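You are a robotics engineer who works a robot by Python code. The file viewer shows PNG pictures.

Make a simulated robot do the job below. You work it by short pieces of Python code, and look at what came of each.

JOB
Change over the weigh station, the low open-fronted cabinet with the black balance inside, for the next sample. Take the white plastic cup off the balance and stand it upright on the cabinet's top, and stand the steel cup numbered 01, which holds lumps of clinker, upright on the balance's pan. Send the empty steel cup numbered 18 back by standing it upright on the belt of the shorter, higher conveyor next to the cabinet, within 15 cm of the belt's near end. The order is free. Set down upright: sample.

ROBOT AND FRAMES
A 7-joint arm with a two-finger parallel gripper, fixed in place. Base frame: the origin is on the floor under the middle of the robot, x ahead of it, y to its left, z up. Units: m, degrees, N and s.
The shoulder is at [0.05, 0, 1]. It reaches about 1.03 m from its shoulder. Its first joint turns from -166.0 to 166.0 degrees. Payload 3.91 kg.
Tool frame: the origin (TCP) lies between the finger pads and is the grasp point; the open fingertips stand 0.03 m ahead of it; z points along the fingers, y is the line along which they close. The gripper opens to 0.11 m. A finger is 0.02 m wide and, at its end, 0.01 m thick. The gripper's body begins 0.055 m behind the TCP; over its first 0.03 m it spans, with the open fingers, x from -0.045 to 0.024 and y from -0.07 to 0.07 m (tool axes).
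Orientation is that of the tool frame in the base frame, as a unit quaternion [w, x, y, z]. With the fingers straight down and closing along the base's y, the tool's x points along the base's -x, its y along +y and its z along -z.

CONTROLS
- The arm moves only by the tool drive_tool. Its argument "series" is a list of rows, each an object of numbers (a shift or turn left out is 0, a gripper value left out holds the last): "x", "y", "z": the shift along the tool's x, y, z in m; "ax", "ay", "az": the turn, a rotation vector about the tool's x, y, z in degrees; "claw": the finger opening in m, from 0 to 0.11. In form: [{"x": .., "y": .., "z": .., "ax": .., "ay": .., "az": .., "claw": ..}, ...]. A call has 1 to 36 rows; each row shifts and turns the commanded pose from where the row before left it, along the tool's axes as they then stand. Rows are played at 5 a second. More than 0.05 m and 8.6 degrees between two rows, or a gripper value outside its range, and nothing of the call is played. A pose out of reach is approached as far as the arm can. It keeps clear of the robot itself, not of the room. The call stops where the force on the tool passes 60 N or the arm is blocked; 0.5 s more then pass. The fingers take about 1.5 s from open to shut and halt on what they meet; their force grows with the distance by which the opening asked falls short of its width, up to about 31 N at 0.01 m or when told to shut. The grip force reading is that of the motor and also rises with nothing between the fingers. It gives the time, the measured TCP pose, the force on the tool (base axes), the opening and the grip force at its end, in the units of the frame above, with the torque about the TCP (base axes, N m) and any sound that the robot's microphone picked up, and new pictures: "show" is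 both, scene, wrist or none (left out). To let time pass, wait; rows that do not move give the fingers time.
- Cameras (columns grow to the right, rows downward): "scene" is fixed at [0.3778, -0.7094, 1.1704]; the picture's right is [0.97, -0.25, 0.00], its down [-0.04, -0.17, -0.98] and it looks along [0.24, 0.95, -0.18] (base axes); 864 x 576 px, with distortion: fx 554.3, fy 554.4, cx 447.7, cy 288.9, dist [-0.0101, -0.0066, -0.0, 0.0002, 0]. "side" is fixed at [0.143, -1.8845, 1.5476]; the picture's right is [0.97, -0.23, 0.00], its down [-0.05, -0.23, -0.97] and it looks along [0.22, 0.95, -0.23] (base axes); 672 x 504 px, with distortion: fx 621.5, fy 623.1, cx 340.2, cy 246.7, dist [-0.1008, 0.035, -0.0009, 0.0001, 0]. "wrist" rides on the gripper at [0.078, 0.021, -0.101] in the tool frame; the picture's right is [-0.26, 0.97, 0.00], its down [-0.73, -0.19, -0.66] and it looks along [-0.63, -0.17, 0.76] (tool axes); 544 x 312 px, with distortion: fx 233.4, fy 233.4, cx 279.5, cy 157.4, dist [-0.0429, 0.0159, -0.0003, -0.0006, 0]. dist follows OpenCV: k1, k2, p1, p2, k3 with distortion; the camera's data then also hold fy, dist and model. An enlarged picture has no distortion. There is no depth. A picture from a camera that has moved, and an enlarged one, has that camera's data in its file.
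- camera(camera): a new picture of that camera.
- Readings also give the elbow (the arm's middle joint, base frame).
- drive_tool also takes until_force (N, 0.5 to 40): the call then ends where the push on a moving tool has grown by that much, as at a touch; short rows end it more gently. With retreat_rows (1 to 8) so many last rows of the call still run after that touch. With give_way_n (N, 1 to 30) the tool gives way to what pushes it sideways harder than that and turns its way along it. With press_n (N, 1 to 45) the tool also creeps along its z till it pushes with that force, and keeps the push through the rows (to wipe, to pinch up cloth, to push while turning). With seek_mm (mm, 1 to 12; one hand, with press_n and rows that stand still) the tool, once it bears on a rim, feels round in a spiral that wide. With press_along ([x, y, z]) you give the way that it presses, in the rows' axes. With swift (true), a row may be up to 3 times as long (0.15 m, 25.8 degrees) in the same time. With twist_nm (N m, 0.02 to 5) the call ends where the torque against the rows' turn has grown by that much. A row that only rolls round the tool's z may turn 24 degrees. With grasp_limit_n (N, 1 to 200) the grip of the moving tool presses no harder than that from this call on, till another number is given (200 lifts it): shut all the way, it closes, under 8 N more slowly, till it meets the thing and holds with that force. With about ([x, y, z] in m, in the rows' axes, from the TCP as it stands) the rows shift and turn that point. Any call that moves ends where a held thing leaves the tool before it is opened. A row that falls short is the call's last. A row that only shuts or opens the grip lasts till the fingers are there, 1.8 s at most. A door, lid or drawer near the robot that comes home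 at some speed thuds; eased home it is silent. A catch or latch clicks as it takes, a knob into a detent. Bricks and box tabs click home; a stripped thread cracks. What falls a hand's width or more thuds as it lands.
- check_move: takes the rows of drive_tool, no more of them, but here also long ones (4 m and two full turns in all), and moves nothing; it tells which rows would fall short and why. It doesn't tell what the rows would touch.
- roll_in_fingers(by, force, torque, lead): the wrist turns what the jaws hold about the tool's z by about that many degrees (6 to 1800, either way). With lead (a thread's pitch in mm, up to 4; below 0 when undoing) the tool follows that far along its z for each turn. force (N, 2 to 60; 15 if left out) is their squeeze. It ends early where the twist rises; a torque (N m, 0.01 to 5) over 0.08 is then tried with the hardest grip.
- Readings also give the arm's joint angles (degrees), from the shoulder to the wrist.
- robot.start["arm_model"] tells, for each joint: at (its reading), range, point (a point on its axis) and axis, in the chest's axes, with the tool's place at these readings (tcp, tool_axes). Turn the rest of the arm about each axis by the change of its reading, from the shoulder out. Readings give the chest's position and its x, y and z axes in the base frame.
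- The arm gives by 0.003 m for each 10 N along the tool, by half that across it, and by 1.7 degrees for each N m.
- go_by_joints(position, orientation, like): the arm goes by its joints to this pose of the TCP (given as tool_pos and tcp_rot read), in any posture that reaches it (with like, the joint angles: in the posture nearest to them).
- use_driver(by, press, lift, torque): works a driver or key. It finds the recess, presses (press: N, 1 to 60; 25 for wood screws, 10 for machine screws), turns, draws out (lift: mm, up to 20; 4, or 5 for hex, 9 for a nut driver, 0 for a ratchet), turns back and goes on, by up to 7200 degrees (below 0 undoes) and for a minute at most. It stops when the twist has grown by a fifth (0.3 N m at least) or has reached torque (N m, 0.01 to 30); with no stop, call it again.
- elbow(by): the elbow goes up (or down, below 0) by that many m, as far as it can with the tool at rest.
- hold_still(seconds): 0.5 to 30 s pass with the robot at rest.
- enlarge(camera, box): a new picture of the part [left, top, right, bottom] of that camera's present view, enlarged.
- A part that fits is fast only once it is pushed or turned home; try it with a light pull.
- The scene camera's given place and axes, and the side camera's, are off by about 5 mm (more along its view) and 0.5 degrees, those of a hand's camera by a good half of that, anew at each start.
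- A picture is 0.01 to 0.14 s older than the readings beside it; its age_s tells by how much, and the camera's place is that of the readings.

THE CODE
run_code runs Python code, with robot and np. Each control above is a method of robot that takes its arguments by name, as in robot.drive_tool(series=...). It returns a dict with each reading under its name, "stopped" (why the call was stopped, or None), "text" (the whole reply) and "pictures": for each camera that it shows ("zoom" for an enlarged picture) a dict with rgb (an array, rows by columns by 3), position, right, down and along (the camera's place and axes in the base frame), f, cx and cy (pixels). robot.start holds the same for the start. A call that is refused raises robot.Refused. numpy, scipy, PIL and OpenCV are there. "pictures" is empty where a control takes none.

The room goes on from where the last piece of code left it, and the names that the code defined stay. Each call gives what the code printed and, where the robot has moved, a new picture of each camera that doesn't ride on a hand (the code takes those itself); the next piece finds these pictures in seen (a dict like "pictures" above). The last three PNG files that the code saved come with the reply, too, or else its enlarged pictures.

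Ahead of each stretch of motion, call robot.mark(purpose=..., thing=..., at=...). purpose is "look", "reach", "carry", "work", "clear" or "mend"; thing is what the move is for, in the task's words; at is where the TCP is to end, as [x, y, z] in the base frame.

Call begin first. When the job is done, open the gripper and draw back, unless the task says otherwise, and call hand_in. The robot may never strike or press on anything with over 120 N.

Request:
begin()

```text
The code runs in /workdir/runs/start0.
clock: 0.0
tool_pos: [0.3645, -0.0498, 1.3723]
tcp_rot: [0.0, 0.0, 1.0, 0.0]
contact_force: [-0.1, -0.3, 0.2]
wrist_torque: [0.02, -0.01, 0.01]
opening: 0.1103
grip_force: 0.0
joint angles: [5.2, -12.1, -2.8, 84.4, -0.6, 107.7, -8.1]
elbow: [0.0008, 0.0027, 1.4169]
chest position: [0.0002, 0.0009, 0.9994]
chest axes: [[1.0, 0.0, 0.0], [0.0, 1.0, 0.0], [0.0, 0.0, 1.0]]
at 0 s; pictures: scene, side
```

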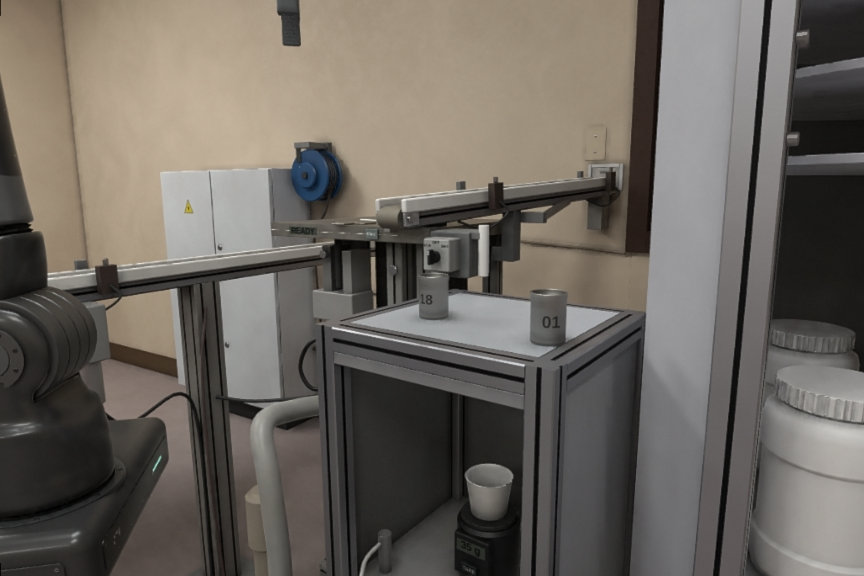

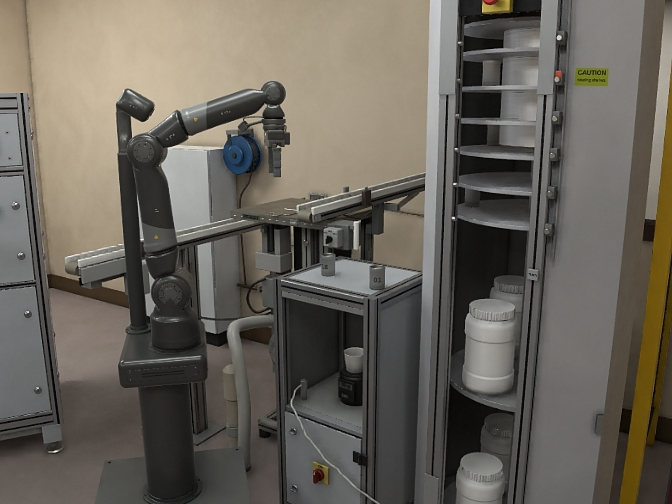

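```python
import json
print({k:v for k,v in robot.start.items() if k not in('pictures','text')})
print(robot.start['text'])
for k,p in robot.start['pictures'].items():
    print(k,{a:b for a,b in p.items() if a!='rgb'})
from PIL import Image
w=robot.camera(camera='wrist')
print(w['text'])
p=w['pictures']['wrist']
print({a:b for a,b in p.items() if a!='rgb'})
Image.fromarray(p['rgb']).resize((1088,624),Image.LANCZOS).save('w0.png')
```

```text
{'stopped': None, 'clock': 0.0, 'tool_pos': [0.3645, -0.0498, 1.3723], 'tcp_rot': [0.0, 0.0, 1.0, 0.0], 'contact_force': [-0.1, -0.3, 0.2], 'wrist_torque': [0.02, -0.01, 0.01], 'opening': 0.1103, 'grip_force': 0.0, 'joint angles': [5.2, -12.1, -2.8, 84.4, -0.6, 107.7, -8.1], 'elbow': [0.0008, 0.0027, 1.4169], 'chest position': [0.0002, 0.0009, 0.9994], 'chest axes': [[1.0, 0.0, 0.0], [0.0, 1.0, 0.0], [0.0, 0.0, 1.0]], 'arm_model': {'at': [5.2, -12.09, -2.82, 84.37, -0.62, 107.7, -8.15], 'range': [[-164.0, 164.0], [-84.0, 118.0], [-147.0, 147.0], [2.0, 147.0], [-164.0, 164.0], [-115.0, 115.0], [-172.0, 172.0]], 'point': [[0.05, 0.0, -0.1798], [0.05, 0.0, 0.0002], [0.0237, 0.0024, 0.1234], [0.0007, 0.0025, 0.4192], [0.1094, -0.0135, 0.4959], [0.3659, -0.0502, 0.5786], [0.3659, -0.0502, 0.5086]], 'axis': [[0.0, 0.0, -1.0], [0.0907, 0.9959, 0.0], [-0.2087, 0.019, 0.9778], [0.1385, 0.9903, 0.0103], [0.943, -0.135, 0.3042], [0.1417, 0.9899, 0.0001], [0.0001, 0.0, -1.0]], 'slides': [False, False, False, False, False, False, False], 'tcp': [0.3659, -0.0502, 0.3736], 'tool_axes': [[-1.0, 0.0, -0.0001], [0.0, 1.0, 0.0], [0.0001, 0.0, -1.0]]}}
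clock: 0.0
tool_pos: [0.3645, -0.0498, 1.3723]
tcp_rot: [0.0, 0.0, 1.0, 0.0]
contact_force: [-0.1, -0.3, 0.2]
wrist_torque: [0.02, -0.01, 0.01]
opening: 0.1103
grip_force: 0.0
joint angles: [5.2, -12.1, -2.8, 84.4, -0.6, 107.7, -8.1]
elbow: [0.0008, 0.0027, 1.4169]
chest position: [0.0002, 0.0009, 0.9994]
chest axes: [[1.0, 0.0, 0.0], [0.0, 1.0, 0.0], [0.0, 0.0, 1.0]]
scene {'position': array([ 0.3778, -0.7094,  1.1704]), 'right': array([ 0.9694, -0.2455,  0.    ]), 'down': array([-0.0443, -0.1749, -0.9836]), 'along': array([ 0.2415,  0.9535, -0.1804]), 'f': 554.3, 'cx': 447.7, 'cy': 288.9, 'fy': 554.4, 'dist': array([-0.0101, -0.0066, -0.    ,  0.0002,  0.    ]), 'model': 'radial', 'age_s': 0.036}
wrist {'position': array([ 0.2863, -0.0306,  1.4741]), 'right': array([ 2.577e-01,  9.662e-01, -1.000e-04]), 'down': array([ 0.7296, -0.1945,  0.6557]), 'along': array([ 0.6335, -0.1691, -0.755 ]), 'f': 233.4, 'cx': 279.5, 'cy': 157.4, 'fy': 233.4, 'dist': array([-0.0429,  0.0159, -0.0003, -0.0006,  0.    ]), 'model': 'radial', 'age_s': 0.024}
side {'position': array([ 0.143 , -1.8845,  1.5476]), 'right': array([ 0.9743, -0.2251,  0.    ]), 'down': array([-0.0524, -0.2268, -0.9725]), 'along': array([ 0.2189,  0.9476, -0.2328]), 'f': 621.5, 'cx': 340.2, 'cy': 246.7, 'fy': 623.1, 'dist': array([-1.008e-01,  3.500e-02, -9.000e-04,  1.000e-04,  0.000e+00]), 'model': 'radial', 'age_s': 0.05}
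taken
{'position': array([ 0.2863, -0.0306,  1.4741]), 'right': array([ 2.577e-01,  9.662e-01, -1.000e-04]), 'down': array([ 0.7296, -0.1945,  0.6557]), 'along': array([ 0.6335, -0.1691, -0.755 ]), 'f': 233.4, 'cx': 279.5, 'cy': 157.4, 'fy': 233.4, 'dist': array([-0.0429,  0.0159, -0.0003, -0.0006,  0.    ]), 'model': 'radial', 'age_s': 0.024}
at 0 s; pictures: w0.png
```

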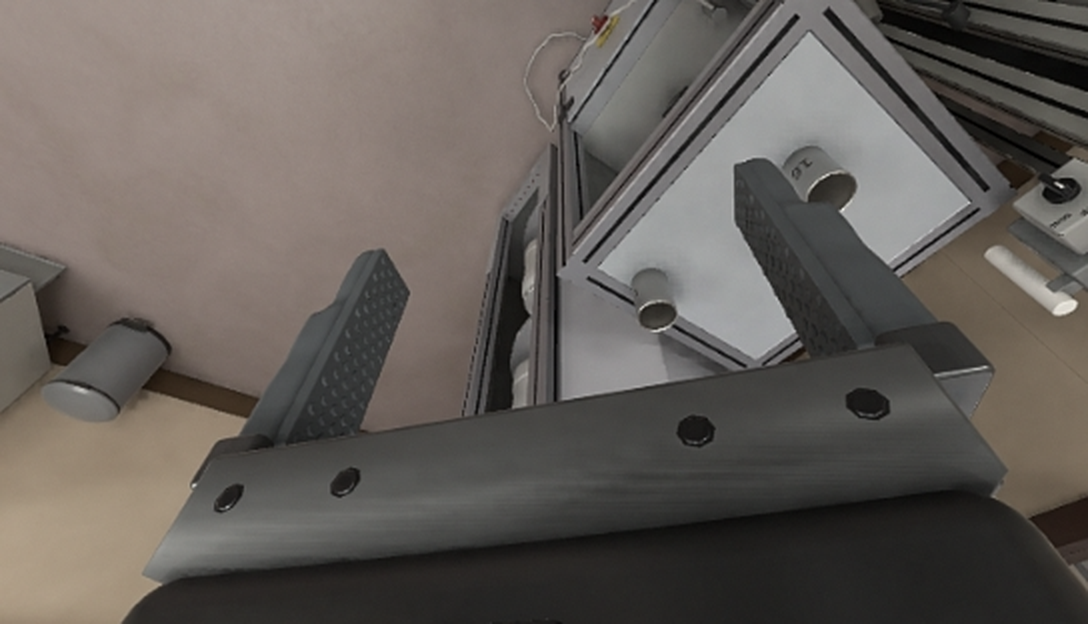

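```python
Z={}
def zoom(name,cam,box):
    r=robot.enlarge(camera=cam,box=box)
    p=r['pictures']['zoom']; Z[name]=p
    Image.fromarray(p['rgb']).save(name+'.png')
    print(name,p['rgb'].shape,{a:b for a,b in p.items() if a!='rgb'})
    return p
zoom('s_top','scene',[310,240,660,420])
zoom('s_bal','scene',[400,430,580,576])
zoom('s_conv','scene',[350,150,650,300])
```

```text
s_top (576, 864, 3) {'position': array([ 0.3778, -0.7094,  1.1704]), 'right': array([ 0.9694, -0.2455,  0.    ]), 'down': array([-0.0443, -0.1749, -0.9836]), 'along': array([ 0.2415,  0.9535, -0.1804]), 'f': 1365.8, 'cx': 339.7, 'cy': 186.3, 'age_s': 0.036}
s_bal (576, 864, 3) {'position': array([ 0.3778, -0.7094,  1.1704]), 'right': array([ 0.9694, -0.2455,  0.    ]), 'down': array([-0.0443, -0.1749, -0.9836]), 'along': array([ 0.2415,  0.9535, -0.1804]), 'f': 2171.4, 'cx': 265.7, 'cy': -553.0, 'age_s': 0.036}
s_conv (576, 864, 3) {'position': array([ 0.3778, -0.7094,  1.1704]), 'right': array([ 0.9694, -0.2455,  0.    ]), 'down': array([-0.0443, -0.1749, -0.9836]), 'along': array([ 0.2415,  0.9535, -0.1804]), 'f': 1593.4, 'cx': 281.2, 'cy': 472.0, 'age_s': 0.036}
at 0 s; pictures: s_top.png, s_bal.png, s_conv.png
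```

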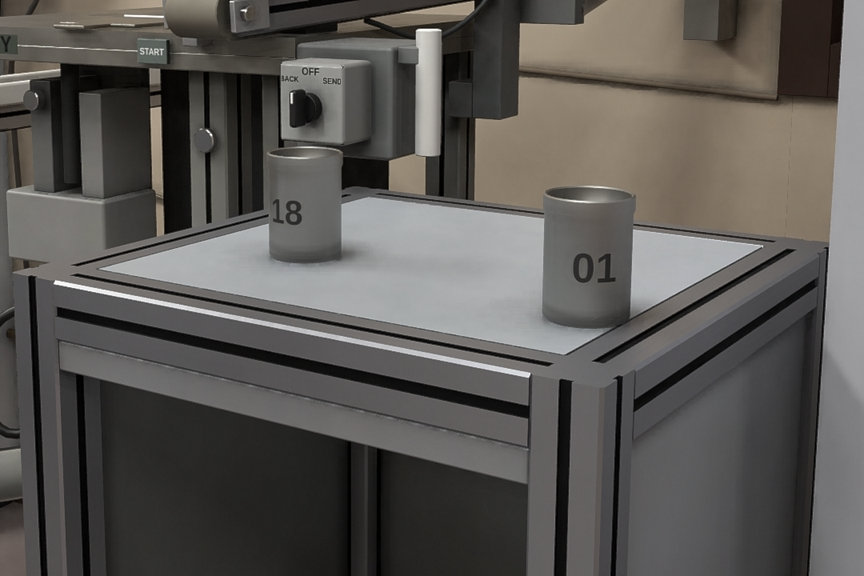

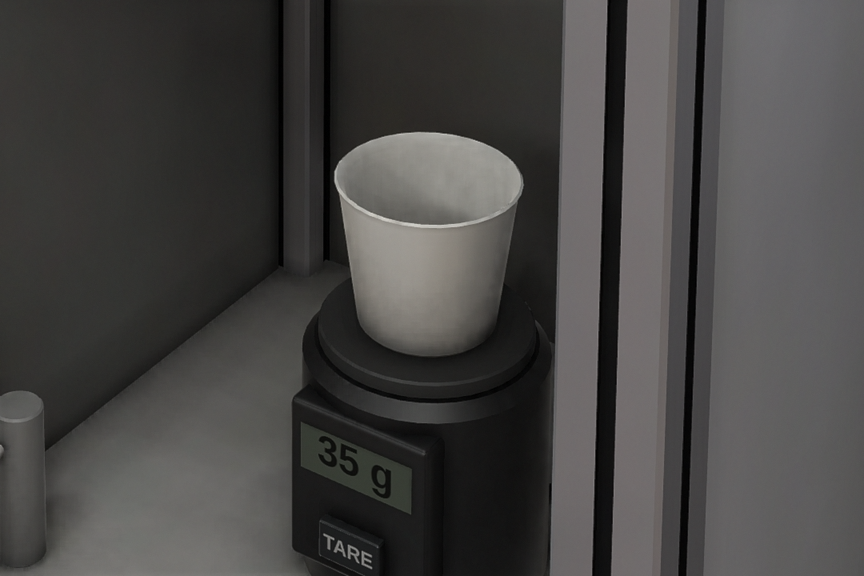

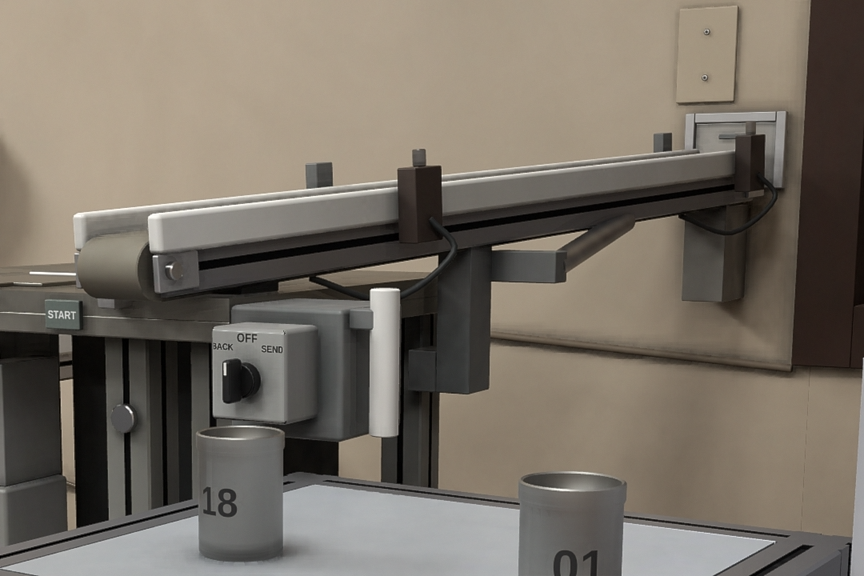

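```python
zoom('d_top','side',[270,235,430,325])
zoom('d_bal','side',[270,310,400,440])
zoom('d_conv','side',[280,160,440,260])
```

```text
d_top (506, 672, 3) {'position': array([ 0.143 , -1.8845,  1.5476]), 'right': array([ 0.9743, -0.2251,  0.    ]), 'down': array([-0.0524, -0.2268, -0.9725]), 'along': array([ 0.2189,  0.9476, -0.2328]), 'f': 2601.4, 'cx': 294.7, 'cy': 113.0, 'age_s': 0.05}
d_bal (506, 672, 3) {'position': array([ 0.143 , -1.8845,  1.5476]), 'right': array([ 0.9743, -0.2251,  0.    ]), 'down': array([-0.0524, -0.2268, -0.9725]), 'along': array([ 0.2189,  0.9476, -0.2328]), 'f': 2383.1, 'cx': 356.1, 'cy': -242.5, 'age_s': 0.05}
d_conv (506, 672, 3) {'position': array([ 0.143 , -1.8845,  1.5476]), 'right': array([ 0.9743, -0.2251,  0.    ]), 'down': array([-0.0524, -0.2268, -0.9725]), 'along': array([ 0.2189,  0.9476, -0.2328]), 'f': 2600.0, 'cx': 252.5, 'cy': 406.5, 'age_s': 0.05}
at 0 s; pictures: d_top.png, d_bal.png, d_conv.png
```

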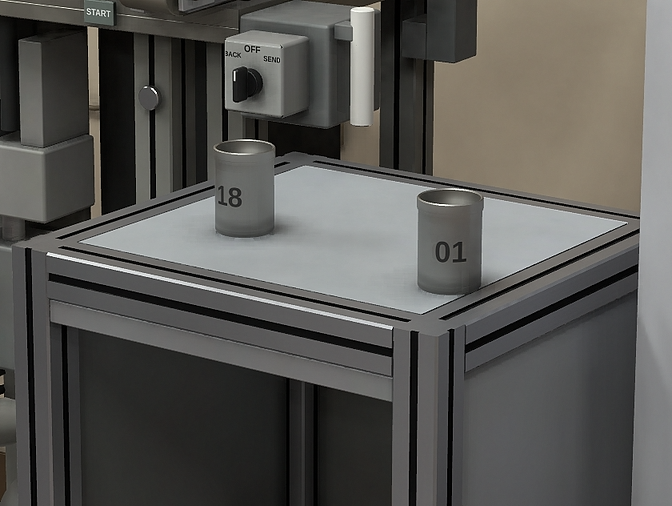

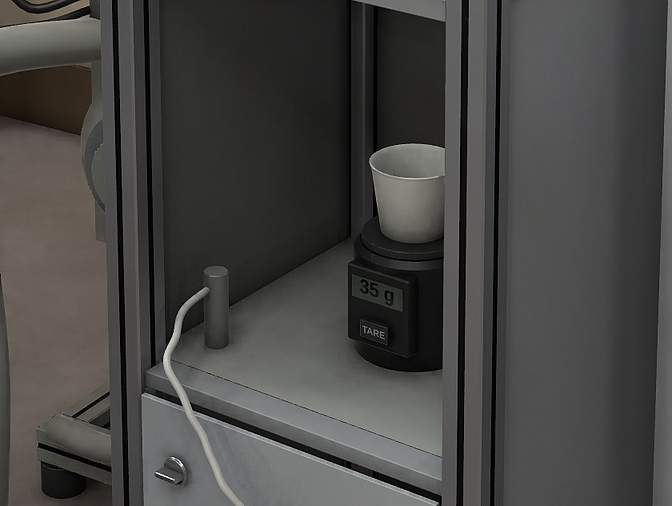

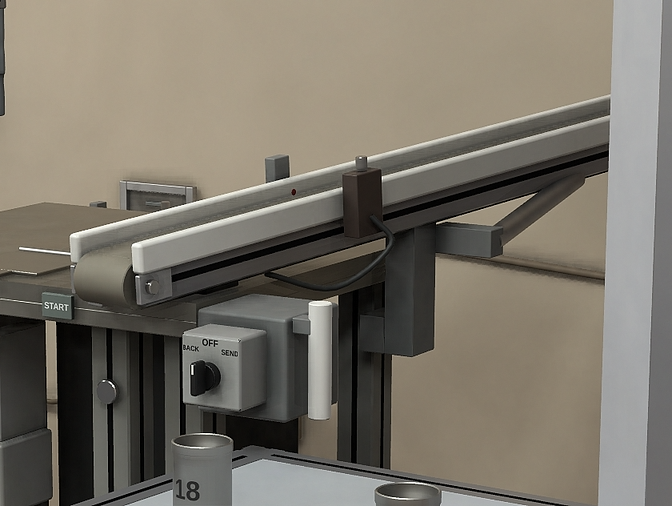

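```python
zoom('w_top','wrist',[265,0,544,200])
zoom('w_01','wrist',[275,110,375,185])
zoom('w_18','wrist',[365,50,465,125])
```

```text
w_top (314, 544, 3) {'position': array([ 0.2863, -0.0306,  1.4741]), 'right': array([ 2.577e-01,  9.662e-01, -1.000e-04]), 'down': array([ 0.7296, -0.1945,  0.6557]), 'along': array([ 0.6335, -0.1691, -0.755 ]), 'f': 356.0, 'cx': 102.8, 'cy': 246.3, 'age_s': 0.024}
w_01 (314, 544, 3) {'position': array([ 0.2863, -0.0306,  1.4741]), 'right': array([ 2.577e-01,  9.662e-01, -1.000e-04]), 'down': array([ 0.7296, -0.1945,  0.6557]), 'along': array([ 0.6335, -0.1691, -0.755 ]), 'f': 967.9, 'cx': 81.4, 'cy': 198.1, 'age_s': 0.024}
w_18 (314, 544, 3) {'position': array([ 0.2863, -0.0306,  1.4741]), 'right': array([ 2.577e-01,  9.662e-01, -1.000e-04]), 'down': array([ 0.7296, -0.1945,  0.6557]), 'along': array([ 0.6335, -0.1691, -0.755 ]), 'f': 942.5, 'cx': -286.7, 'cy': 445.0, 'age_s': 0.024}
at 0 s; pictures: w_top.png, w_01.png, w_18.png
```

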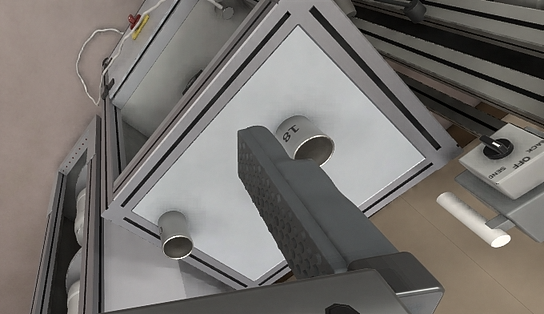

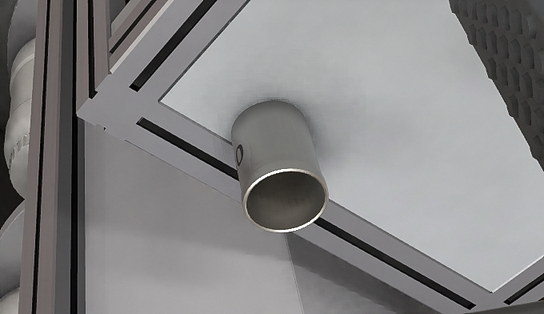

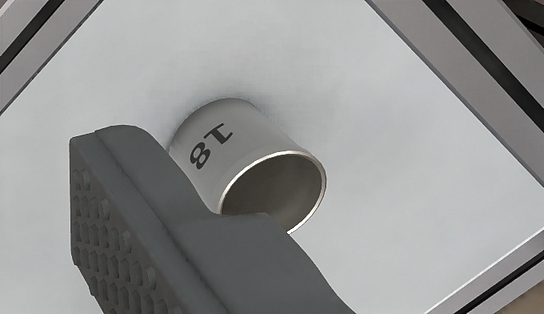

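```python
import cv2
from scipy.spatial.transform import Rotation as Rot
from scipy.optimize import least_squares
def ray(p,uv):
    u,v=uv
    if 'dist' in p and p['dist'] is not None:
        K=np.array([[p['f'],0,p['cx']],[0,p.get('fy',p['f']),p['cy']],[0,0,1]])
        x,y=cv2.undistortPoints(np.array([[[u,v]]],float),K,np.array(p['dist'],float))[0,0]
    else:
        x=(u-p['cx'])/p['f']; y=(v-p['cy'])/p['f']
    d=x*np.array(p['right'])+y*np.array(p['down'])+np.array(p['along'])
    return np.array(p['position']),d/np.linalg.norm(d)
def proj(p,X):
    X=np.atleast_2d(X)-np.array(p['position'])
    c=np.stack([X@np.array(p['right']),X@np.array(p['down']),X@np.array(p['along'])],1)
    x=c[:,0]/c[:,2];y=c[:,1]/c[:,2]
    if 'dist' in p and p['dist'] is not None:
        k1,k2,p1,p2,k3=p['dist'];r2=x*x+y*y
        s=1+k1*r2+k2*r2**2+k3*r2**3
        x,y=x*s+2*p1*x*y+p2*(r2+2*x*x),y*s+p1*(r2+2*y*y)+2*p2*x*y
    return np.stack([p['f']*x+p['cx'],p.get('fy',p['f'])*y+p['cy']],1).squeeze()
def tri(obs):
    A=np.zeros((3,3));b=np.zeros(3);R=[]
    for n,uv in obs:
        o,d=ray(Z[n],uv);M=np.eye(3)-np.outer(d,d);A+=M;b+=M@o;R.append((o,M))
    X=np.linalg.solve(A,b)
    return X,[round(np.linalg.norm(M@(X-o))*1000,1) for o,M in R]
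def onz(n,uv,z):
    o,d=ray(Z[n],uv);return o+d*(z-o[2])/d[2]
np.set_printoptions(precision=4,suppress=True)
PTS={
'FL':[('s_top',(99,268)),('d_top',(79,241)),('w_top',(299,25))],
'FR':[('s_top',(565,355)),('d_top',(421,314)),('w_01',(159,101))],
'BR':[('s_top',(764,246)),('d_top',(628,224)),('w_01',(492,292))],
'BL':[('s_top',(368,195)),('d_top',(303,166)),('w_top',(427,157))],
'c01':[('s_top',(590,194)),('d_top',(450.5,197.5)),('w_01',(286,200.5))],
'c18':[('s_top',(305,152.5)),('d_top',(244.5,147)),('w_18',(272.5,197))],
'wcup':[('s_bal',(429,180)),('d_bal',(412,161))],
'railL':[('s_conv',(79,214)),('d_conv',(75,235))],
'railR':[('s_conv',(154,215)),('d_conv',(138,245))],
'tubeTop':[('s_conv',(385,290)),('d_conv',(320,303)),('w_top',(500,240))],
'knob':[('s_conv',(228,380)),('d_conv',(194,378)),('w_top',(487,141))],
}
for k,o in PTS.items(): print(k,*tri(o))
```

```text
FL [0.4367 0.1898 0.9449] [np.float64(7.9), np.float64(6.5), np.float64(3.7)]
FR [ 0.6586 -0.0769  0.949 ] [np.float64(6.9), np.float64(6.6), np.float64(0.5)]
BR [0.9043 0.1378 0.9461] [np.float64(6.6), np.float64(8.6), np.float64(2.2)]
BL [0.6829 0.4076 0.9421] [np.float64(8.7), np.float64(9.1), np.float64(1.1)]
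c01 [ 0.7006 -0.0103  1.0204] [np.float64(6.6), np.float64(7.3), np.float64(0.9)]
c18 [0.5801 0.1929 1.0173] [np.float64(7.2), np.float64(7.0), np.float64(1.3)]
wcup [0.6881 0.2125 0.6283] [np.float64(5.6), np.float64(5.6)]
railL [0.5185 0.4514 1.1454] [np.float64(3.3), np.float64(3.3)]
railR [0.5617 0.3755 1.1467] [np.float64(1.7), np.float64(1.7)]
tubeTop [0.7448 0.4299 1.0837] [np.float64(6.0), np.float64(8.7), np.float64(2.9)]
knob [0.6196 0.413  1.0207] [np.float64(7.4), np.float64(7.4), np.float64(1.5)]
at 0 s; pictures: none, as the robot has not moved
```

```python
zoom('s_grip','scene',[230,0,374,96])
zoom('d_grip','side',[220,100,332,184])
zoom('w_full','wrist',[100,50,470,262])
T0=np.array(robot.start['tool_pos'])
for n in ['s_grip','d_grip','w_full']:
    print(n,[proj(Z[n],T0+np.array([sx*0.01,sy*0.055,-0.03])).round(1) for sy in(-1,1) for sx in(-1,1)])
```

```text
s_grip (576, 864, 3) {'position': array([ 0.3778, -0.7094,  1.1704]), 'right': array([ 0.9694, -0.2455,  0.    ]), 'down': array([-0.0443, -0.1749, -0.9836]), 'along': array([ 0.2415,  0.9535, -0.1804]), 'f': 3279.7, 'cx': 1298.4, 'cy': 1718.9, 'age_s': 0.036}
d_grip (506, 672, 3) {'position': array([ 0.143 , -1.8845,  1.5476]), 'right': array([ 0.9743, -0.2251,  0.    ]), 'down': array([-0.0524, -0.2268, -0.9725]), 'along': array([ 0.2189,  0.9476, -0.2328]), 'f': 3694.5, 'cx': 720.9, 'cy': 877.5, 'age_s': 0.05}
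w_full (314, 544, 3) {'position': array([ 0.2863, -0.0306,  1.4741]), 'right': array([ 0.2577,  0.9662, -0.0001]), 'down': array([ 0.7296, -0.1945,  0.6557]), 'along': array([ 0.6335, -0.1691, -0.755 ]), 'f': 334.3, 'cx': 263.2, 'cy': 158.6, 'age_s': 0.024}
s_grip [array([259.4,  55.5]), array([385.4,  65. ]), array([291.1, 228.3]), array([396.5, 234.9])]
d_grip [array([317.2, 431.3]), array([358.6, 430.2]), array([291., 407.]), array([330.1, 406.1])]
w_full [array([146.7, 110.7]), array([165.8, 143.4]), array([390.8,  51.9]), array([391.5,  93.6])]
at 0 s; pictures: s_grip.png, d_grip.png, w_full.png
```

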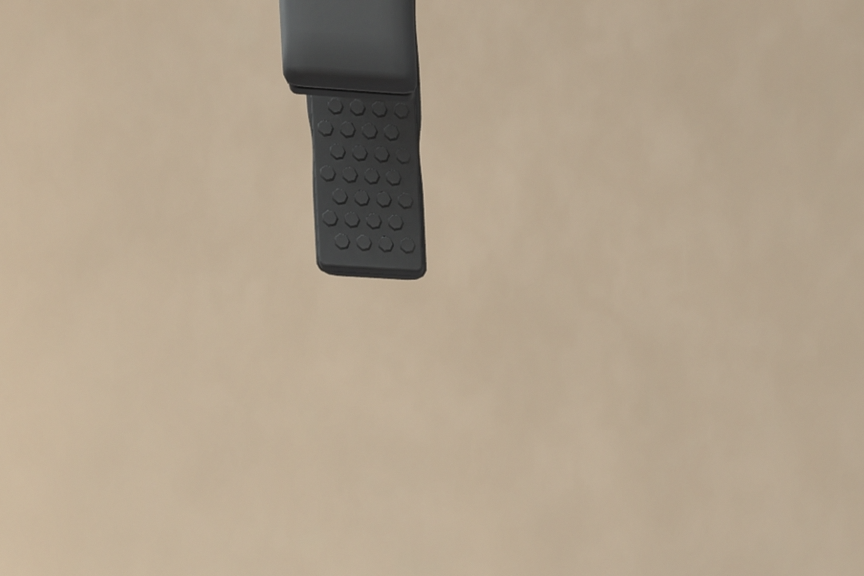

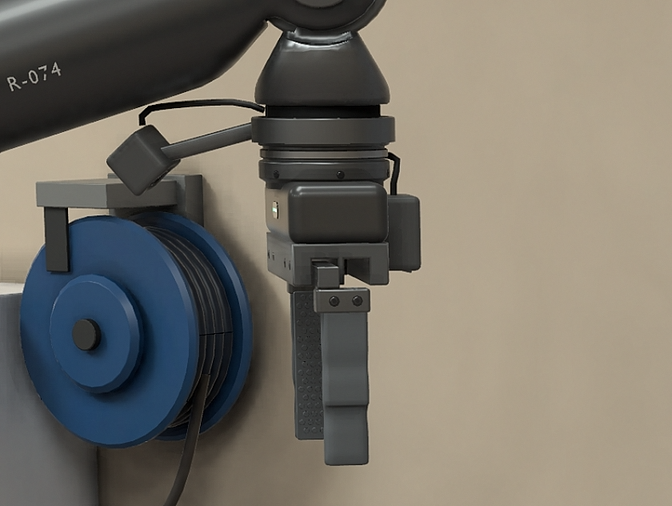

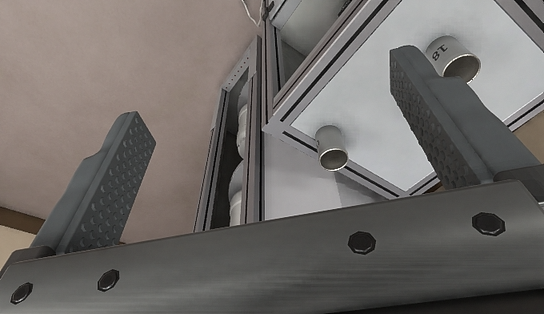

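```python
zoom('s_belt','scene',[364,170,508,266])
zoom('d_belt','side',[285,170,397,254])
zoom('s_low','scene',[310,400,574,576])
```

```text
s_belt (576, 864, 3) {'position': array([ 0.3778, -0.7094,  1.1704]), 'right': array([ 0.9694, -0.2455,  0.    ]), 'down': array([-0.0443, -0.1749, -0.9836]), 'along': array([ 0.2415,  0.9535, -0.1804]), 'f': 3322.7, 'cx': 502.3, 'cy': 713.2, 'age_s': 0.036}
d_belt (506, 672, 3) {'position': array([ 0.143 , -1.8845,  1.5476]), 'right': array([ 0.9743, -0.2251,  0.    ]), 'down': array([-0.0524, -0.2268, -0.9725]), 'along': array([ 0.2189,  0.9476, -0.2328]), 'f': 3719.9, 'cx': 331.0, 'cy': 460.1, 'age_s': 0.05}
s_low (576, 864, 3) {'position': array([ 0.3778, -0.7094,  1.1704]), 'right': array([ 0.9694, -0.2455,  0.    ]), 'down': array([-0.0443, -0.1749, -0.9836]), 'along': array([ 0.2415,  0.9535, -0.1804]), 'f': 1802.8, 'cx': 450.7, 'cy': -361.6, 'age_s': 0.036}
at 0 s; pictures: s_belt.png, d_belt.png, s_low.png
```

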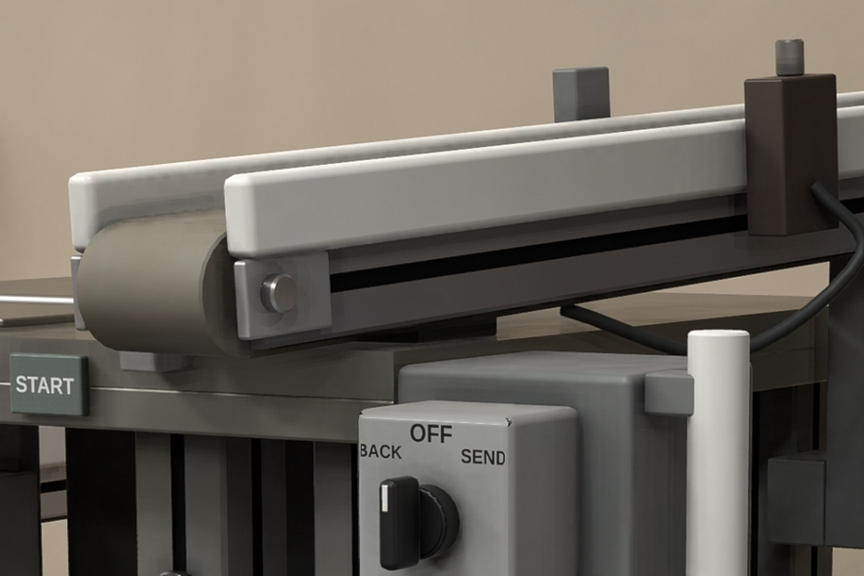

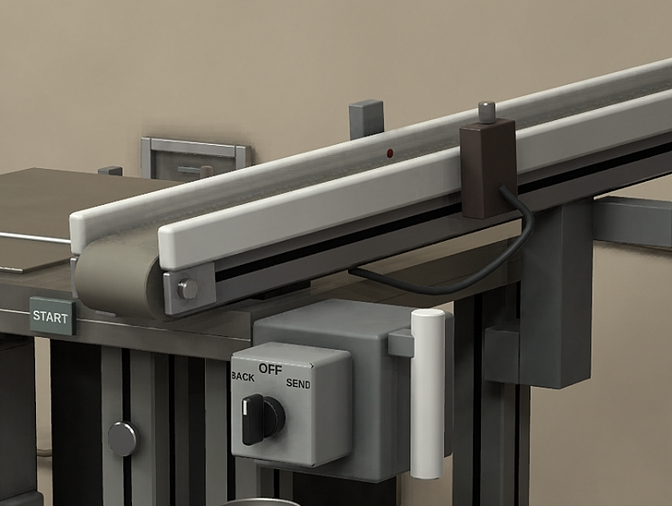

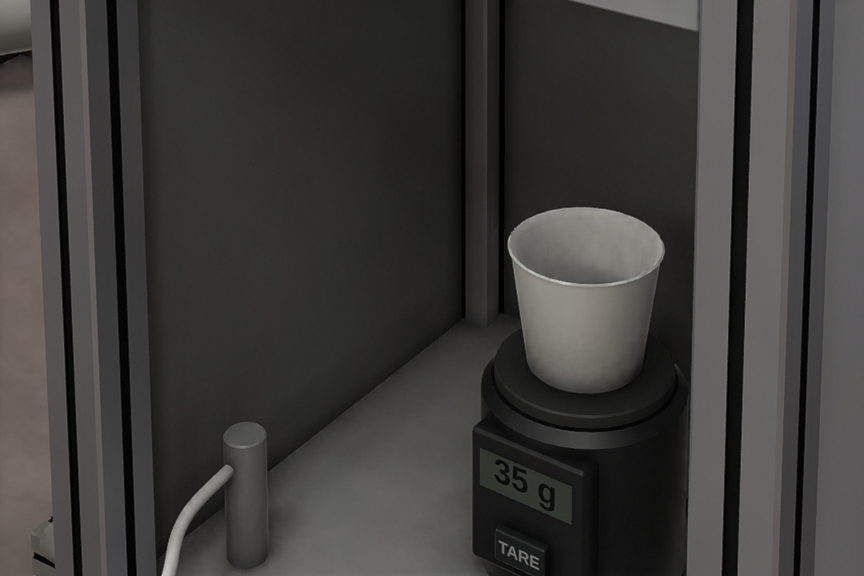

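```python
zoom('d_arm','side',[90,60,330,240])
zoom('d_base','side',[90,240,442,504])
zoom('d_cup','side',[300,335,412,419])
```

```text
d_arm (506, 672, 3) {'position': array([ 0.143 , -1.8845,  1.5476]), 'right': array([ 0.9743, -0.2251,  0.    ]), 'down': array([-0.0524, -0.2268, -0.9725]), 'along': array([ 0.2189,  0.9476, -0.2328]), 'f': 1697.0, 'cx': 699.8, 'cy': 522.1, 'age_s': 0.05}
d_base (506, 672, 3) {'position': array([ 0.143 , -1.8845,  1.5476]), 'right': array([ 0.9743, -0.2251,  0.    ]), 'down': array([-0.0524, -0.2268, -0.9725]), 'along': array([ 0.2189,  0.9476, -0.2328]), 'f': 1152.4, 'cx': 479.3, 'cy': 12.9, 'age_s': 0.05}
d_cup (506, 672, 3) {'position': array([ 0.143 , -1.8845,  1.5476]), 'right': array([ 0.9743, -0.2251,  0.    ]), 'down': array([-0.0524, -0.2268, -0.9725]), 'along': array([ 0.2189,  0.9476, -0.2328]), 'f': 3687.5, 'cx': 241.1, 'cy': -524.0, 'age_s': 0.05}
at 0 s; pictures: d_arm.png, d_base.png, d_cup.png
```

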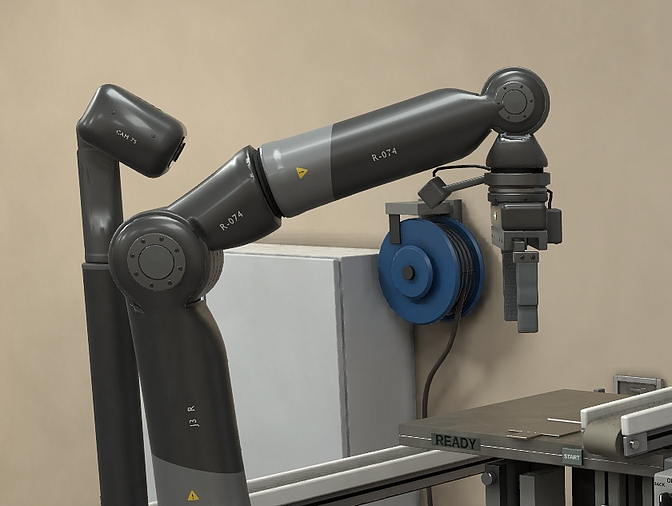

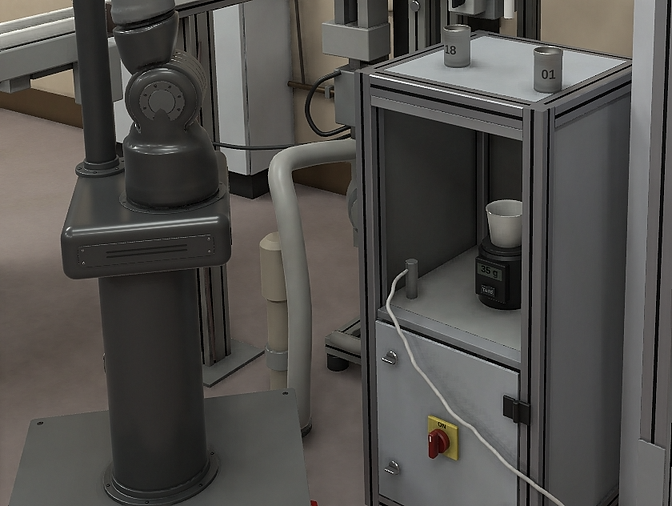

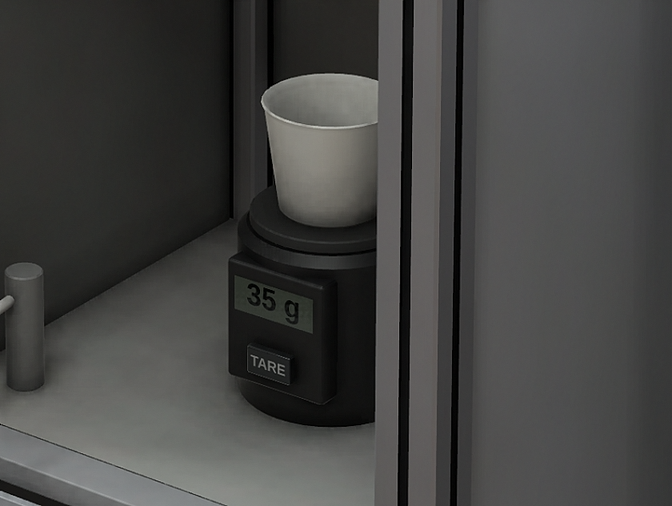

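```python
def zoomup(name,cam,box,s=2):
    r=robot.enlarge(camera=cam,box=box)
    p=dict(r['pictures']['zoom'])
    im=cv2.resize(p['rgb'],None,fx=s,fy=s,interpolation=cv2.INTER_CUBIC)
    p['rgb']=im;p['f']*=s;p['cx']=(p['cx']+.5)*s-.5;p['cy']=(p['cy']+.5)*s-.5
    Z[name]=p;Image.fromarray(im).save(name+'.png');return p
zoomup('w_fl','wrist',[140,115,240,173])
zoomup('w_fr','wrist',[335,65,435,123])
zoomup('w_sw','wrist',[400,60,544,165])
for n in ['w_fl','w_fr']:
    print(n,[proj(Z[n],T0+np.array([sx*0.01,sy*0.055,-0.03])).round(1) for sy in(-1,1) for sx in(-1,1)])
```

```text
w_fl [array([641.6, 102.1]), array([783.5, 345.4]), array([2460.4, -336.4]), array([2465.7,  -25.5])]
w_fr [array([-1434.8,   639.2]), array([-1295.3,   878.3]), array([353.1, 208.2]), array([358.2, 513.7])]
at 0 s; pictures: w_fl.png, w_fr.png, w_sw.png
```

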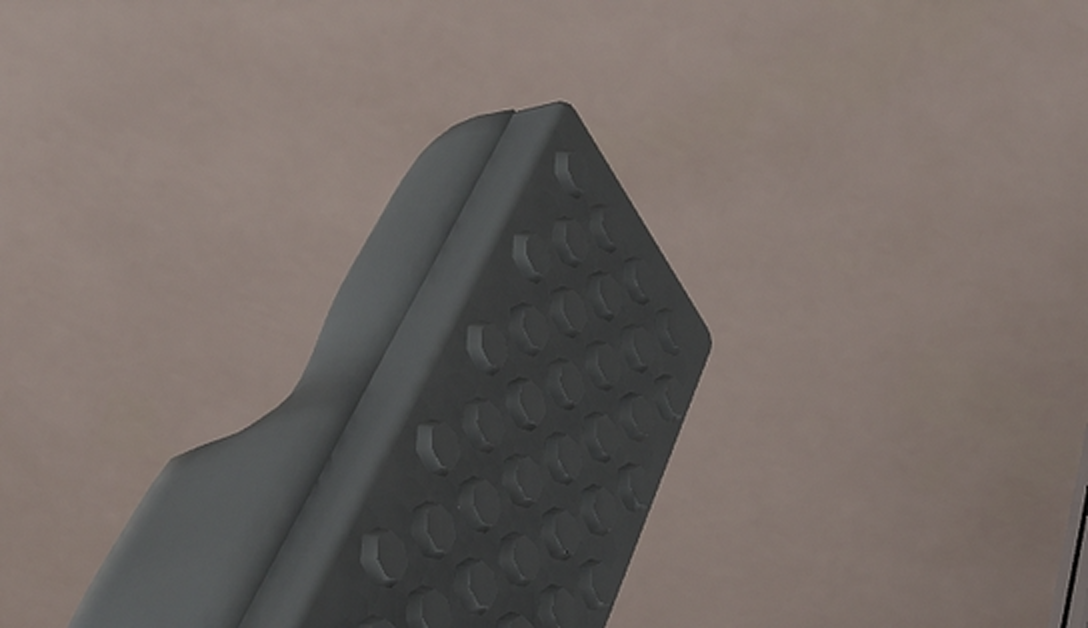

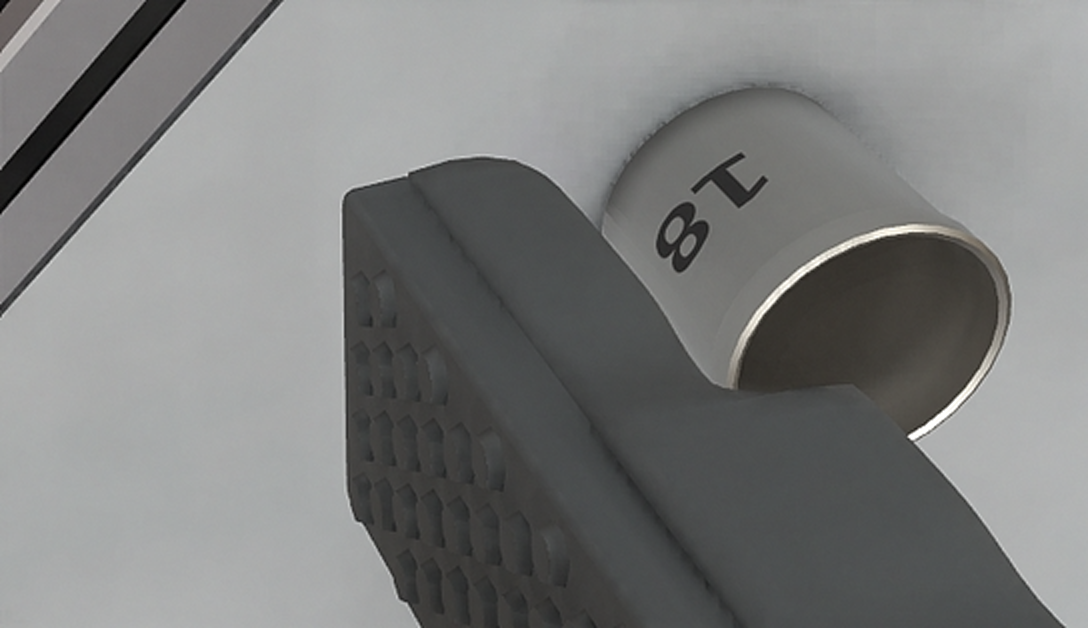

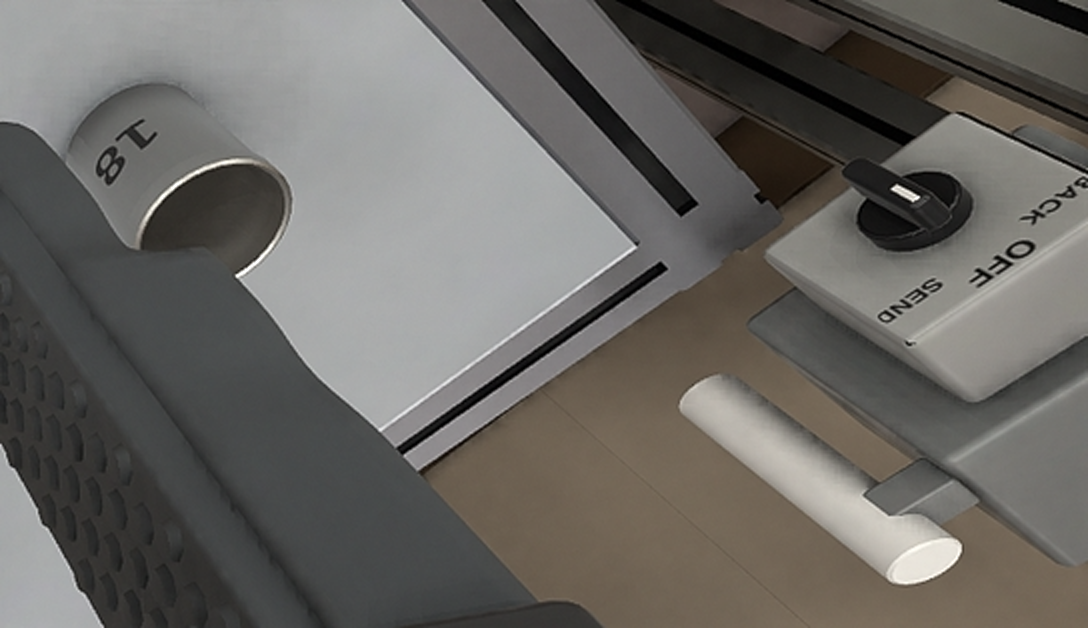

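```python
CAMOF={}
def camof(n): return {'s':'scene','d':'side','w':'wrist'}[n[0]]
CI={'scene':0,'side':1,'wrist':2}
def corr(p,c):
    B=np.stack([p['right'],p['down'],p['along']],1).astype(float)
    U,_,Vt=np.linalg.svd(B);B=U@Vt
    B2=B@Rot.from_rotvec(c[:3]).as_matrix()
    q=dict(p);q['position']=np.array(p['position'])+B@c[3:6]
    q['right'],q['down'],q['along']=B2.T
    return q
def q2R(q): return Rot.from_quat([q[1],q[2],q[3],q[0]]).as_matrix()
def R2q(R):
    q=Rot.from_matrix(R).as_quat();return [float(q[3]),float(q[0]),float(q[1]),float(q[2])]
R0=q2R(robot.start['tcp_rot'])
# free points: name -> list of (img,uv,sigma px)
OBS={
'FL':[('s_top',(99,268),2),('d_top',(79,241),2),('w_top',(299,25),1)],
'FR':[('s_top',(565,355),2),('d_top',(421,314),2),('w_01',(159,101),1.5)],
'BR':[('s_top',(764,246),2),('d_top',(628,224),2),('w_01',(492,292),1.5)],
'BL':[('s_top',(368,195),2),('d_top',(303,166),2),('w_sw',(638,245),2)],
'c01':[('s_top',(590,194),1),('d_top',(450.5,197.5),1),('w_01',(286,200.5),1.5)],
'c18':[('s_top',(305,152.5),1),('d_top',(244.5,147),1),('w_18',(272.5,197),2.5)],
'wcup':[('s_bal',(429,180),2),('d_cup',(326,101),4)],
'dTL':[('s_bal',(301,422),1.5),('d_cup',(235,275),1.5)],
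'dTR':[('s_bal',(412,469),1.5),('d_cup',(313,300),1.5)],
'dBR':[('s_bal',(411,514),1.5),('d_cup',(313,334),1.5)],
'dBL':[('s_bal',(301,466),1.5),('d_cup',(235,308),1.5)],
'cyl':[('s_low',(245,433),1.5),('d_cup',(24,270),1.5),('w_top',(228,12),2)],
'swc':[('s_belt',(509,421),1.5),('d_belt',(311,366),1.5),('w_sw',(909,343),2)],
'knob':[('s_belt',(384,498),1.5),('d_belt',(244,408),1.5),('w_sw',(905,193),2)],
'tube':[('s_belt',(719,333),1.5),('d_belt',(428,312),1.5),('w_sw',(926,560),2)],
'stTL':[('s_belt',(10,354),1.5),('d_belt',(30,297),1.5)],
'stBR':[('s_belt',(84,417),1.5),('d_belt',(71,336),1.5)],
'sens':[('s_belt',(790,41),1.5),('d_belt',(487,103),1.5)],
'axle':[('s_belt',(284,294),1.5),('d_belt',(190,290),1.5)],
'railL':[('s_belt',(79,177),3),('d_belt',(79,215),3)],
'railR':[('s_belt',(235,178),3),('d_belt',(168,229),3)],
}
# known points (tool frame at a pose): (img, Tpos, R, xyz_tool, uv, sigma)
KN=[('s_grip',T0,R0,(0.01,0.055,0.03),(316,265),3),('s_grip',T0,R0,(-0.01,0.055,0.03),(427,271),3),
('s_grip',T0,R0,(0.01,-0.055,0.03),(289,92),4),('s_grip',T0,R0,(-0.01,-0.055,0.03),(416,99),5),
('d_grip',T0,R0,(0.01,-0.065,0.03),(325,466),3),('d_grip',T0,R0,(-0.01,-0.065,0.03),(368,465),3),('d_grip',T0,R0,(0.01,0.055,0.03),(296,440),3),
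('w_fl',T0,R0,(0.01,-0.055,0.03),(568,99),6),('w_fl',T0,R0,(-0.01,-0.055,0.03),(714,340),6),
('w_fr',T0,R0,(0.01,0.055,0.03),(343,191),6),('w_fr',T0,R0,(-0.01,0.055,0.03),(348,502),8)]
EXTRA=[]
def solve(verbose=True):
    names=list(OBS)
    X0=np.array([tri([(n,uv) for n,uv,s in OBS[k]])[0] for k in names])
    x0=np.r_[np.zeros(18),0,0,0,0,X0.ravel()]
    def res(x,lab=None):
        C=x[:18].reshape(3,6);dw=x[18];dT=x[19:22];P=dict(zip(names,x[22:].reshape(-1,3)))
        cams={}
        def cam(n):
            if n not in cams: cams[n]=corr(Z[n],C[CI[camof(n)]])
            return cams[n]
        r=[]
        def add(v,l):
            v=np.atleast_1d(v);r.extend(v)
            if lab is not None: lab.append((l,np.round(v,1)))
        for i,(sr,st) in enumerate([(.5,.005),(.5,.005),(.3,.003)]):
            add(np.r_[C[i,:3]/np.radians(sr),C[i,3:5]/st,C[i,5]/(st*1.6)],'prior%d'%i)
        add(dw/0.0007,'dw');add(dT/0.001,'dT')
        for k in names:
            for n,uv,s in OBS[k]: add((proj(cam(n),P[k])-uv)/s,k+n)
        for n,T,R,xt,uv,s in KN:
            xt=np.array(xt,float);xt[1]+=np.sign(xt[1])*dw
            add((proj(cam(n),T+R@xt+(dT if n[0]!='w' else 0))-uv)/s,'KN'+n)
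        z=np.array([P[k][2] for k in('FL','FR','BR','BL')]);add((z-z.mean())/0.0003,'flat')
        add((P['FL']+P['BR']-P['FR']-P['BL'])/0.0004,'par')
        a=P['FR']-P['FL'];b=P['BL']-P['FL'];add(a@b/np.linalg.norm(a)/0.0005,'ortho')
        add((P['c01'][2]-P['c18'][2])/0.0005,'cups')
        add([(P['dTL'][2]-P['dTR'][2])/.0003,(P['dBL'][2]-P['dBR'][2])/.0003,(P['railL'][2]-P['railR'][2])/.0003],'lev')
        for f in EXTRA: add(f(P,cam),'extra')
        return np.array(r)
    s=least_squares(res,x0,x_scale=0.003)
    cov=np.linalg.inv(s.jac.T@s.jac);sd=np.sqrt(np.diag(cov))
    global CC,PP
    CC=s.x[:18].reshape(3,6);PP=dict(zip(names,s.x[22:].reshape(-1,3)))
    if verbose:
        lab=[];res(s.x,lab)
        print('cost',s.cost,[(l,v) for l,v in lab if np.abs(v).max()>1.8])
        for c in CC: print(np.degrees(c[:3]).round(2),(c[3:]*1000).round(1))
        print('dw,dT',s.x[18:22])
        for i,k in enumerate(names): print(k,PP[k],(sd[22+3*i:25+3*i]*1000).round(1))
solve()
def C(n): return corr(Z[n],CC[CI[camof(n)]])
```

```text
cost 11.326831364370477 []
[ 0.38 -0.32  0.08] [-0.7  0.7 -3.5]
[ 0.47 -0.06  0.06] [-1.6 -1.1  2.6]
[-0.37  0.11 -0.1 ] [ 2.5 -1.1  3.4]
dw,dT [ 0.0007 -0.0002  0.     -0.0001]
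FL [0.4326 0.1841 0.9591] [1.4 2.2 2.1]
FR [ 0.6557 -0.0729  0.9591] [1.9 1.8 2.1]
BR [0.8973 0.1371 0.9591] [3.  2.9 2.1]
BL [0.6741 0.394  0.9591] [2.3 3.3 2.1]
c01 [ 0.6965 -0.0078  1.0309] [1.9 1.7 1.8]
c18 [0.5746 0.1885 1.0309] [1.6 2.2 1.8]
wcup [0.6607 0.1393 0.6805] [ 6.2 18.  10.3]
dTL [0.6016 0.1374 0.5728] [2.6 5.9 4.5]
dTR [0.6396 0.0938 0.5728] [2.8 5.6 4.5]
dBR [0.6397 0.0948 0.5505] [2.8 5.5 4.5]
dBL [0.6019 0.1383 0.5505] [2.6 5.7 4.5]
cyl [0.4828 0.2006 0.56  ] [2.3 4.8 4.2]
swc [0.6548 0.4038 1.0699] [2.1 3.5 1.9]
knob [0.6106 0.4035 1.0445] [2.  3.4 2. ]
tube [0.7361 0.4208 1.0978] [2.5 3.7 2. ]
stTL [0.505  0.6227 1.0816] [ 2.3 11.9  2.3]
stBR [0.5309 0.6018 1.0575] [ 2.6 12.8  2.5]
sens [0.8319 0.6285 1.2051] [3.8 9.3 2.1]
axle [0.587  0.4624 1.1117] [2.5 9.7 2. ]
railL [0.5234 0.5276 1.1526] [ 2.7 14.4  1.9]
railR [0.5704 0.4604 1.1526] [ 3.  14.   1.9]
at 0 s; pictures: none, as the robot has not moved
```

```python
def onplane(n,uv,P0,nrm):
    o,d=ray(C(n),uv);return o+d*((P0-o)@nrm)/(d@nrm)
ez=np.array([0,0,1.])
def setframe():
    global U,V,O,ZT
    U=PP['FL']-PP['FR'];U[2]=0;U/=np.linalg.norm(U);V=np.cross(U,ez)
    O=(PP['FL']+PP['FR'])/2;ZT=O[2];O=O*[1,1,0]
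setframe()
def cab(X): X=np.array(X);return np.array([(X-O)@U,(X-O)@V,X[...,2]]).T
def wor(u,v,z): return O+u*U+v*V+z*ez
print('U',U,'V',V,np.degrees(np.arctan2(V[1],V[0])),O,ZT)
for k in PP: print(k,cab(PP[k]))
# outer corners of top
for n,uv in [('s_top',(14,273)),('s_top',(612,387)),('s_top',(530,377)),('s_top',(56,281)),('d_top',(14,245)),('d_top',(447,335)),('w_01',(78,111))]:
    print('top',n,uv,cab(onplane(n,uv,ZT*ez,ez)))
for n,uv in [('s_top',(59,369)),('s_top',(527,484)),('d_top',(50,322)),('d_top',(392,400))]:
    for v in (-0.04,-0.03): print('lintel',v,n,cab(onplane(n,uv,wor(0,v,0),V)))
for n,uv in [('d_bal',(147,370)),('d_bal',(441,486))]:
    for v in (-0.04,-0.03): print('sill',v,n,cab(onplane(n,uv,wor(0,v,0),V)))
def circ(c,r,N=72):
    t=np.linspace(0,2*np.pi,N);return np.array(c)+r*np.stack([np.cos(t),np.sin(t),0*t],1)
def fitcirc(obs,c0,r0,fix={}):
    def f(x):
        r=[]
        for n,pts in obs:
            cm=C(n)
            for uv in pts:
                o,d=ray(cm,uv);X=o+d*(x[2]-o[2])/d[2]
                e=X[:2]-x[:2];Y=np.r_[x[:2]+e/np.linalg.norm(e)*x[3],x[2]]
                L=proj(cm,circ(x[:3],x[3],721));r.append(np.min(np.linalg.norm(L-uv,axis=1))*np.sign(np.linalg.norm(e)-x[3]))
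        for i,v in fix.items(): r.append((x[i]-v)/1e-4)
        return np.array(r)
    s=least_squares(f,np.r_[c0,r0],x_scale=0.002,diff_step=None)
    return s.x,np.round(s.fun,1)
print(fitcirc([('s_bal',[(334.5,178),(523.5,184),(425,131.5),(430,229),(360,144),(498,153),(360,211),(500,214)]),('d_cup',[(261,101),(325,73.5),(326,130),(376,80),(376,123),(280,83)])],[.668,.158,.675],.042))
```

```text
U [-0.6556  0.7551  0.    ] V [ 0.7551  0.6556 -0.    ] 40.965041276672345 [0.5441 0.0556 0.    ] 0.9591195307422542
FL [ 0.1702 -0.      0.9591]
FR [-0.1702 -0.      0.9591]
BR [-0.17    0.32    0.9591]
BL [0.1703 0.32   0.9591]
c01 [-0.1478  0.0735  1.0309]
c18 [0.0804 0.1101 1.0309]
wcup [-0.0132  0.1428  0.6805]
dTL [0.0241 0.0971 0.5728]
dTR [-0.0337  0.0971  0.5728]
dBR [-0.0331  0.0979  0.5505]
dBL [0.0246 0.0978 0.5505]
cyl [0.1497 0.0487 0.56  ]
swc [0.1903 0.3119 1.0699]
knob [0.2192 0.2782 1.0445]
tube [0.15   0.3844 1.0978]
stTL [0.4539 0.3422 1.0816]
stBR [0.4211 0.3481 1.0575]
sens [0.2439 0.5929 1.2051]
axle [0.2791 0.2991 1.1117]
railL [0.3701 0.2938 1.1526]
railR [0.2885 0.2852 1.1526]
top s_top (14, 273) [ 0.2067 -0.0404  0.9591]
top s_top (612, 387) [-0.2123 -0.0356  0.9591]
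top s_top (530, 377) [-0.1725 -0.0442  0.9591]
top s_top (56, 281) [ 0.1679 -0.04    0.9591]
top d_top (14, 245) [ 0.2069 -0.0382  0.9591]
top d_top (447, 335) [-0.2138 -0.032   0.9591]
top w_01 (78, 111) [-0.2067 -0.0394  0.9591]
lintel -0.04 s_top [ 0.1683 -0.04    0.9005]
lintel -0.03 s_top [ 0.1791 -0.03    0.8959]
lintel -0.04 s_top [-0.17   -0.04    0.9011]
lintel -0.03 s_top [-0.1649 -0.03    0.8965]
lintel -0.04 d_top [ 0.1677 -0.04    0.9004]
lintel -0.03 d_top [ 0.1766 -0.03    0.8961]
lintel -0.04 d_top [-0.1709 -0.04    0.9023]
lintel -0.03 d_top [-0.1642 -0.03    0.8981]
sill -0.04 d_bal [ 0.1612 -0.04    0.4903]
sill -0.03 d_bal [ 0.1701 -0.03    0.4834]
sill -0.04 d_bal [-0.1702 -0.04    0.483 ]
sill -0.03 d_bal [-0.1635 -0.03    0.476 ]
(array([0.666 , 0.1556, 0.672 , 0.0428]), array([-0.7,  0.4,  1.2,  0.9,  1. , -2.2,  0.1, -0.3, -0.5,  0.9,  0.9,
        1.1, -0.1, -0.5]))
at 0 s; pictures: none, as the robot has not moved
```

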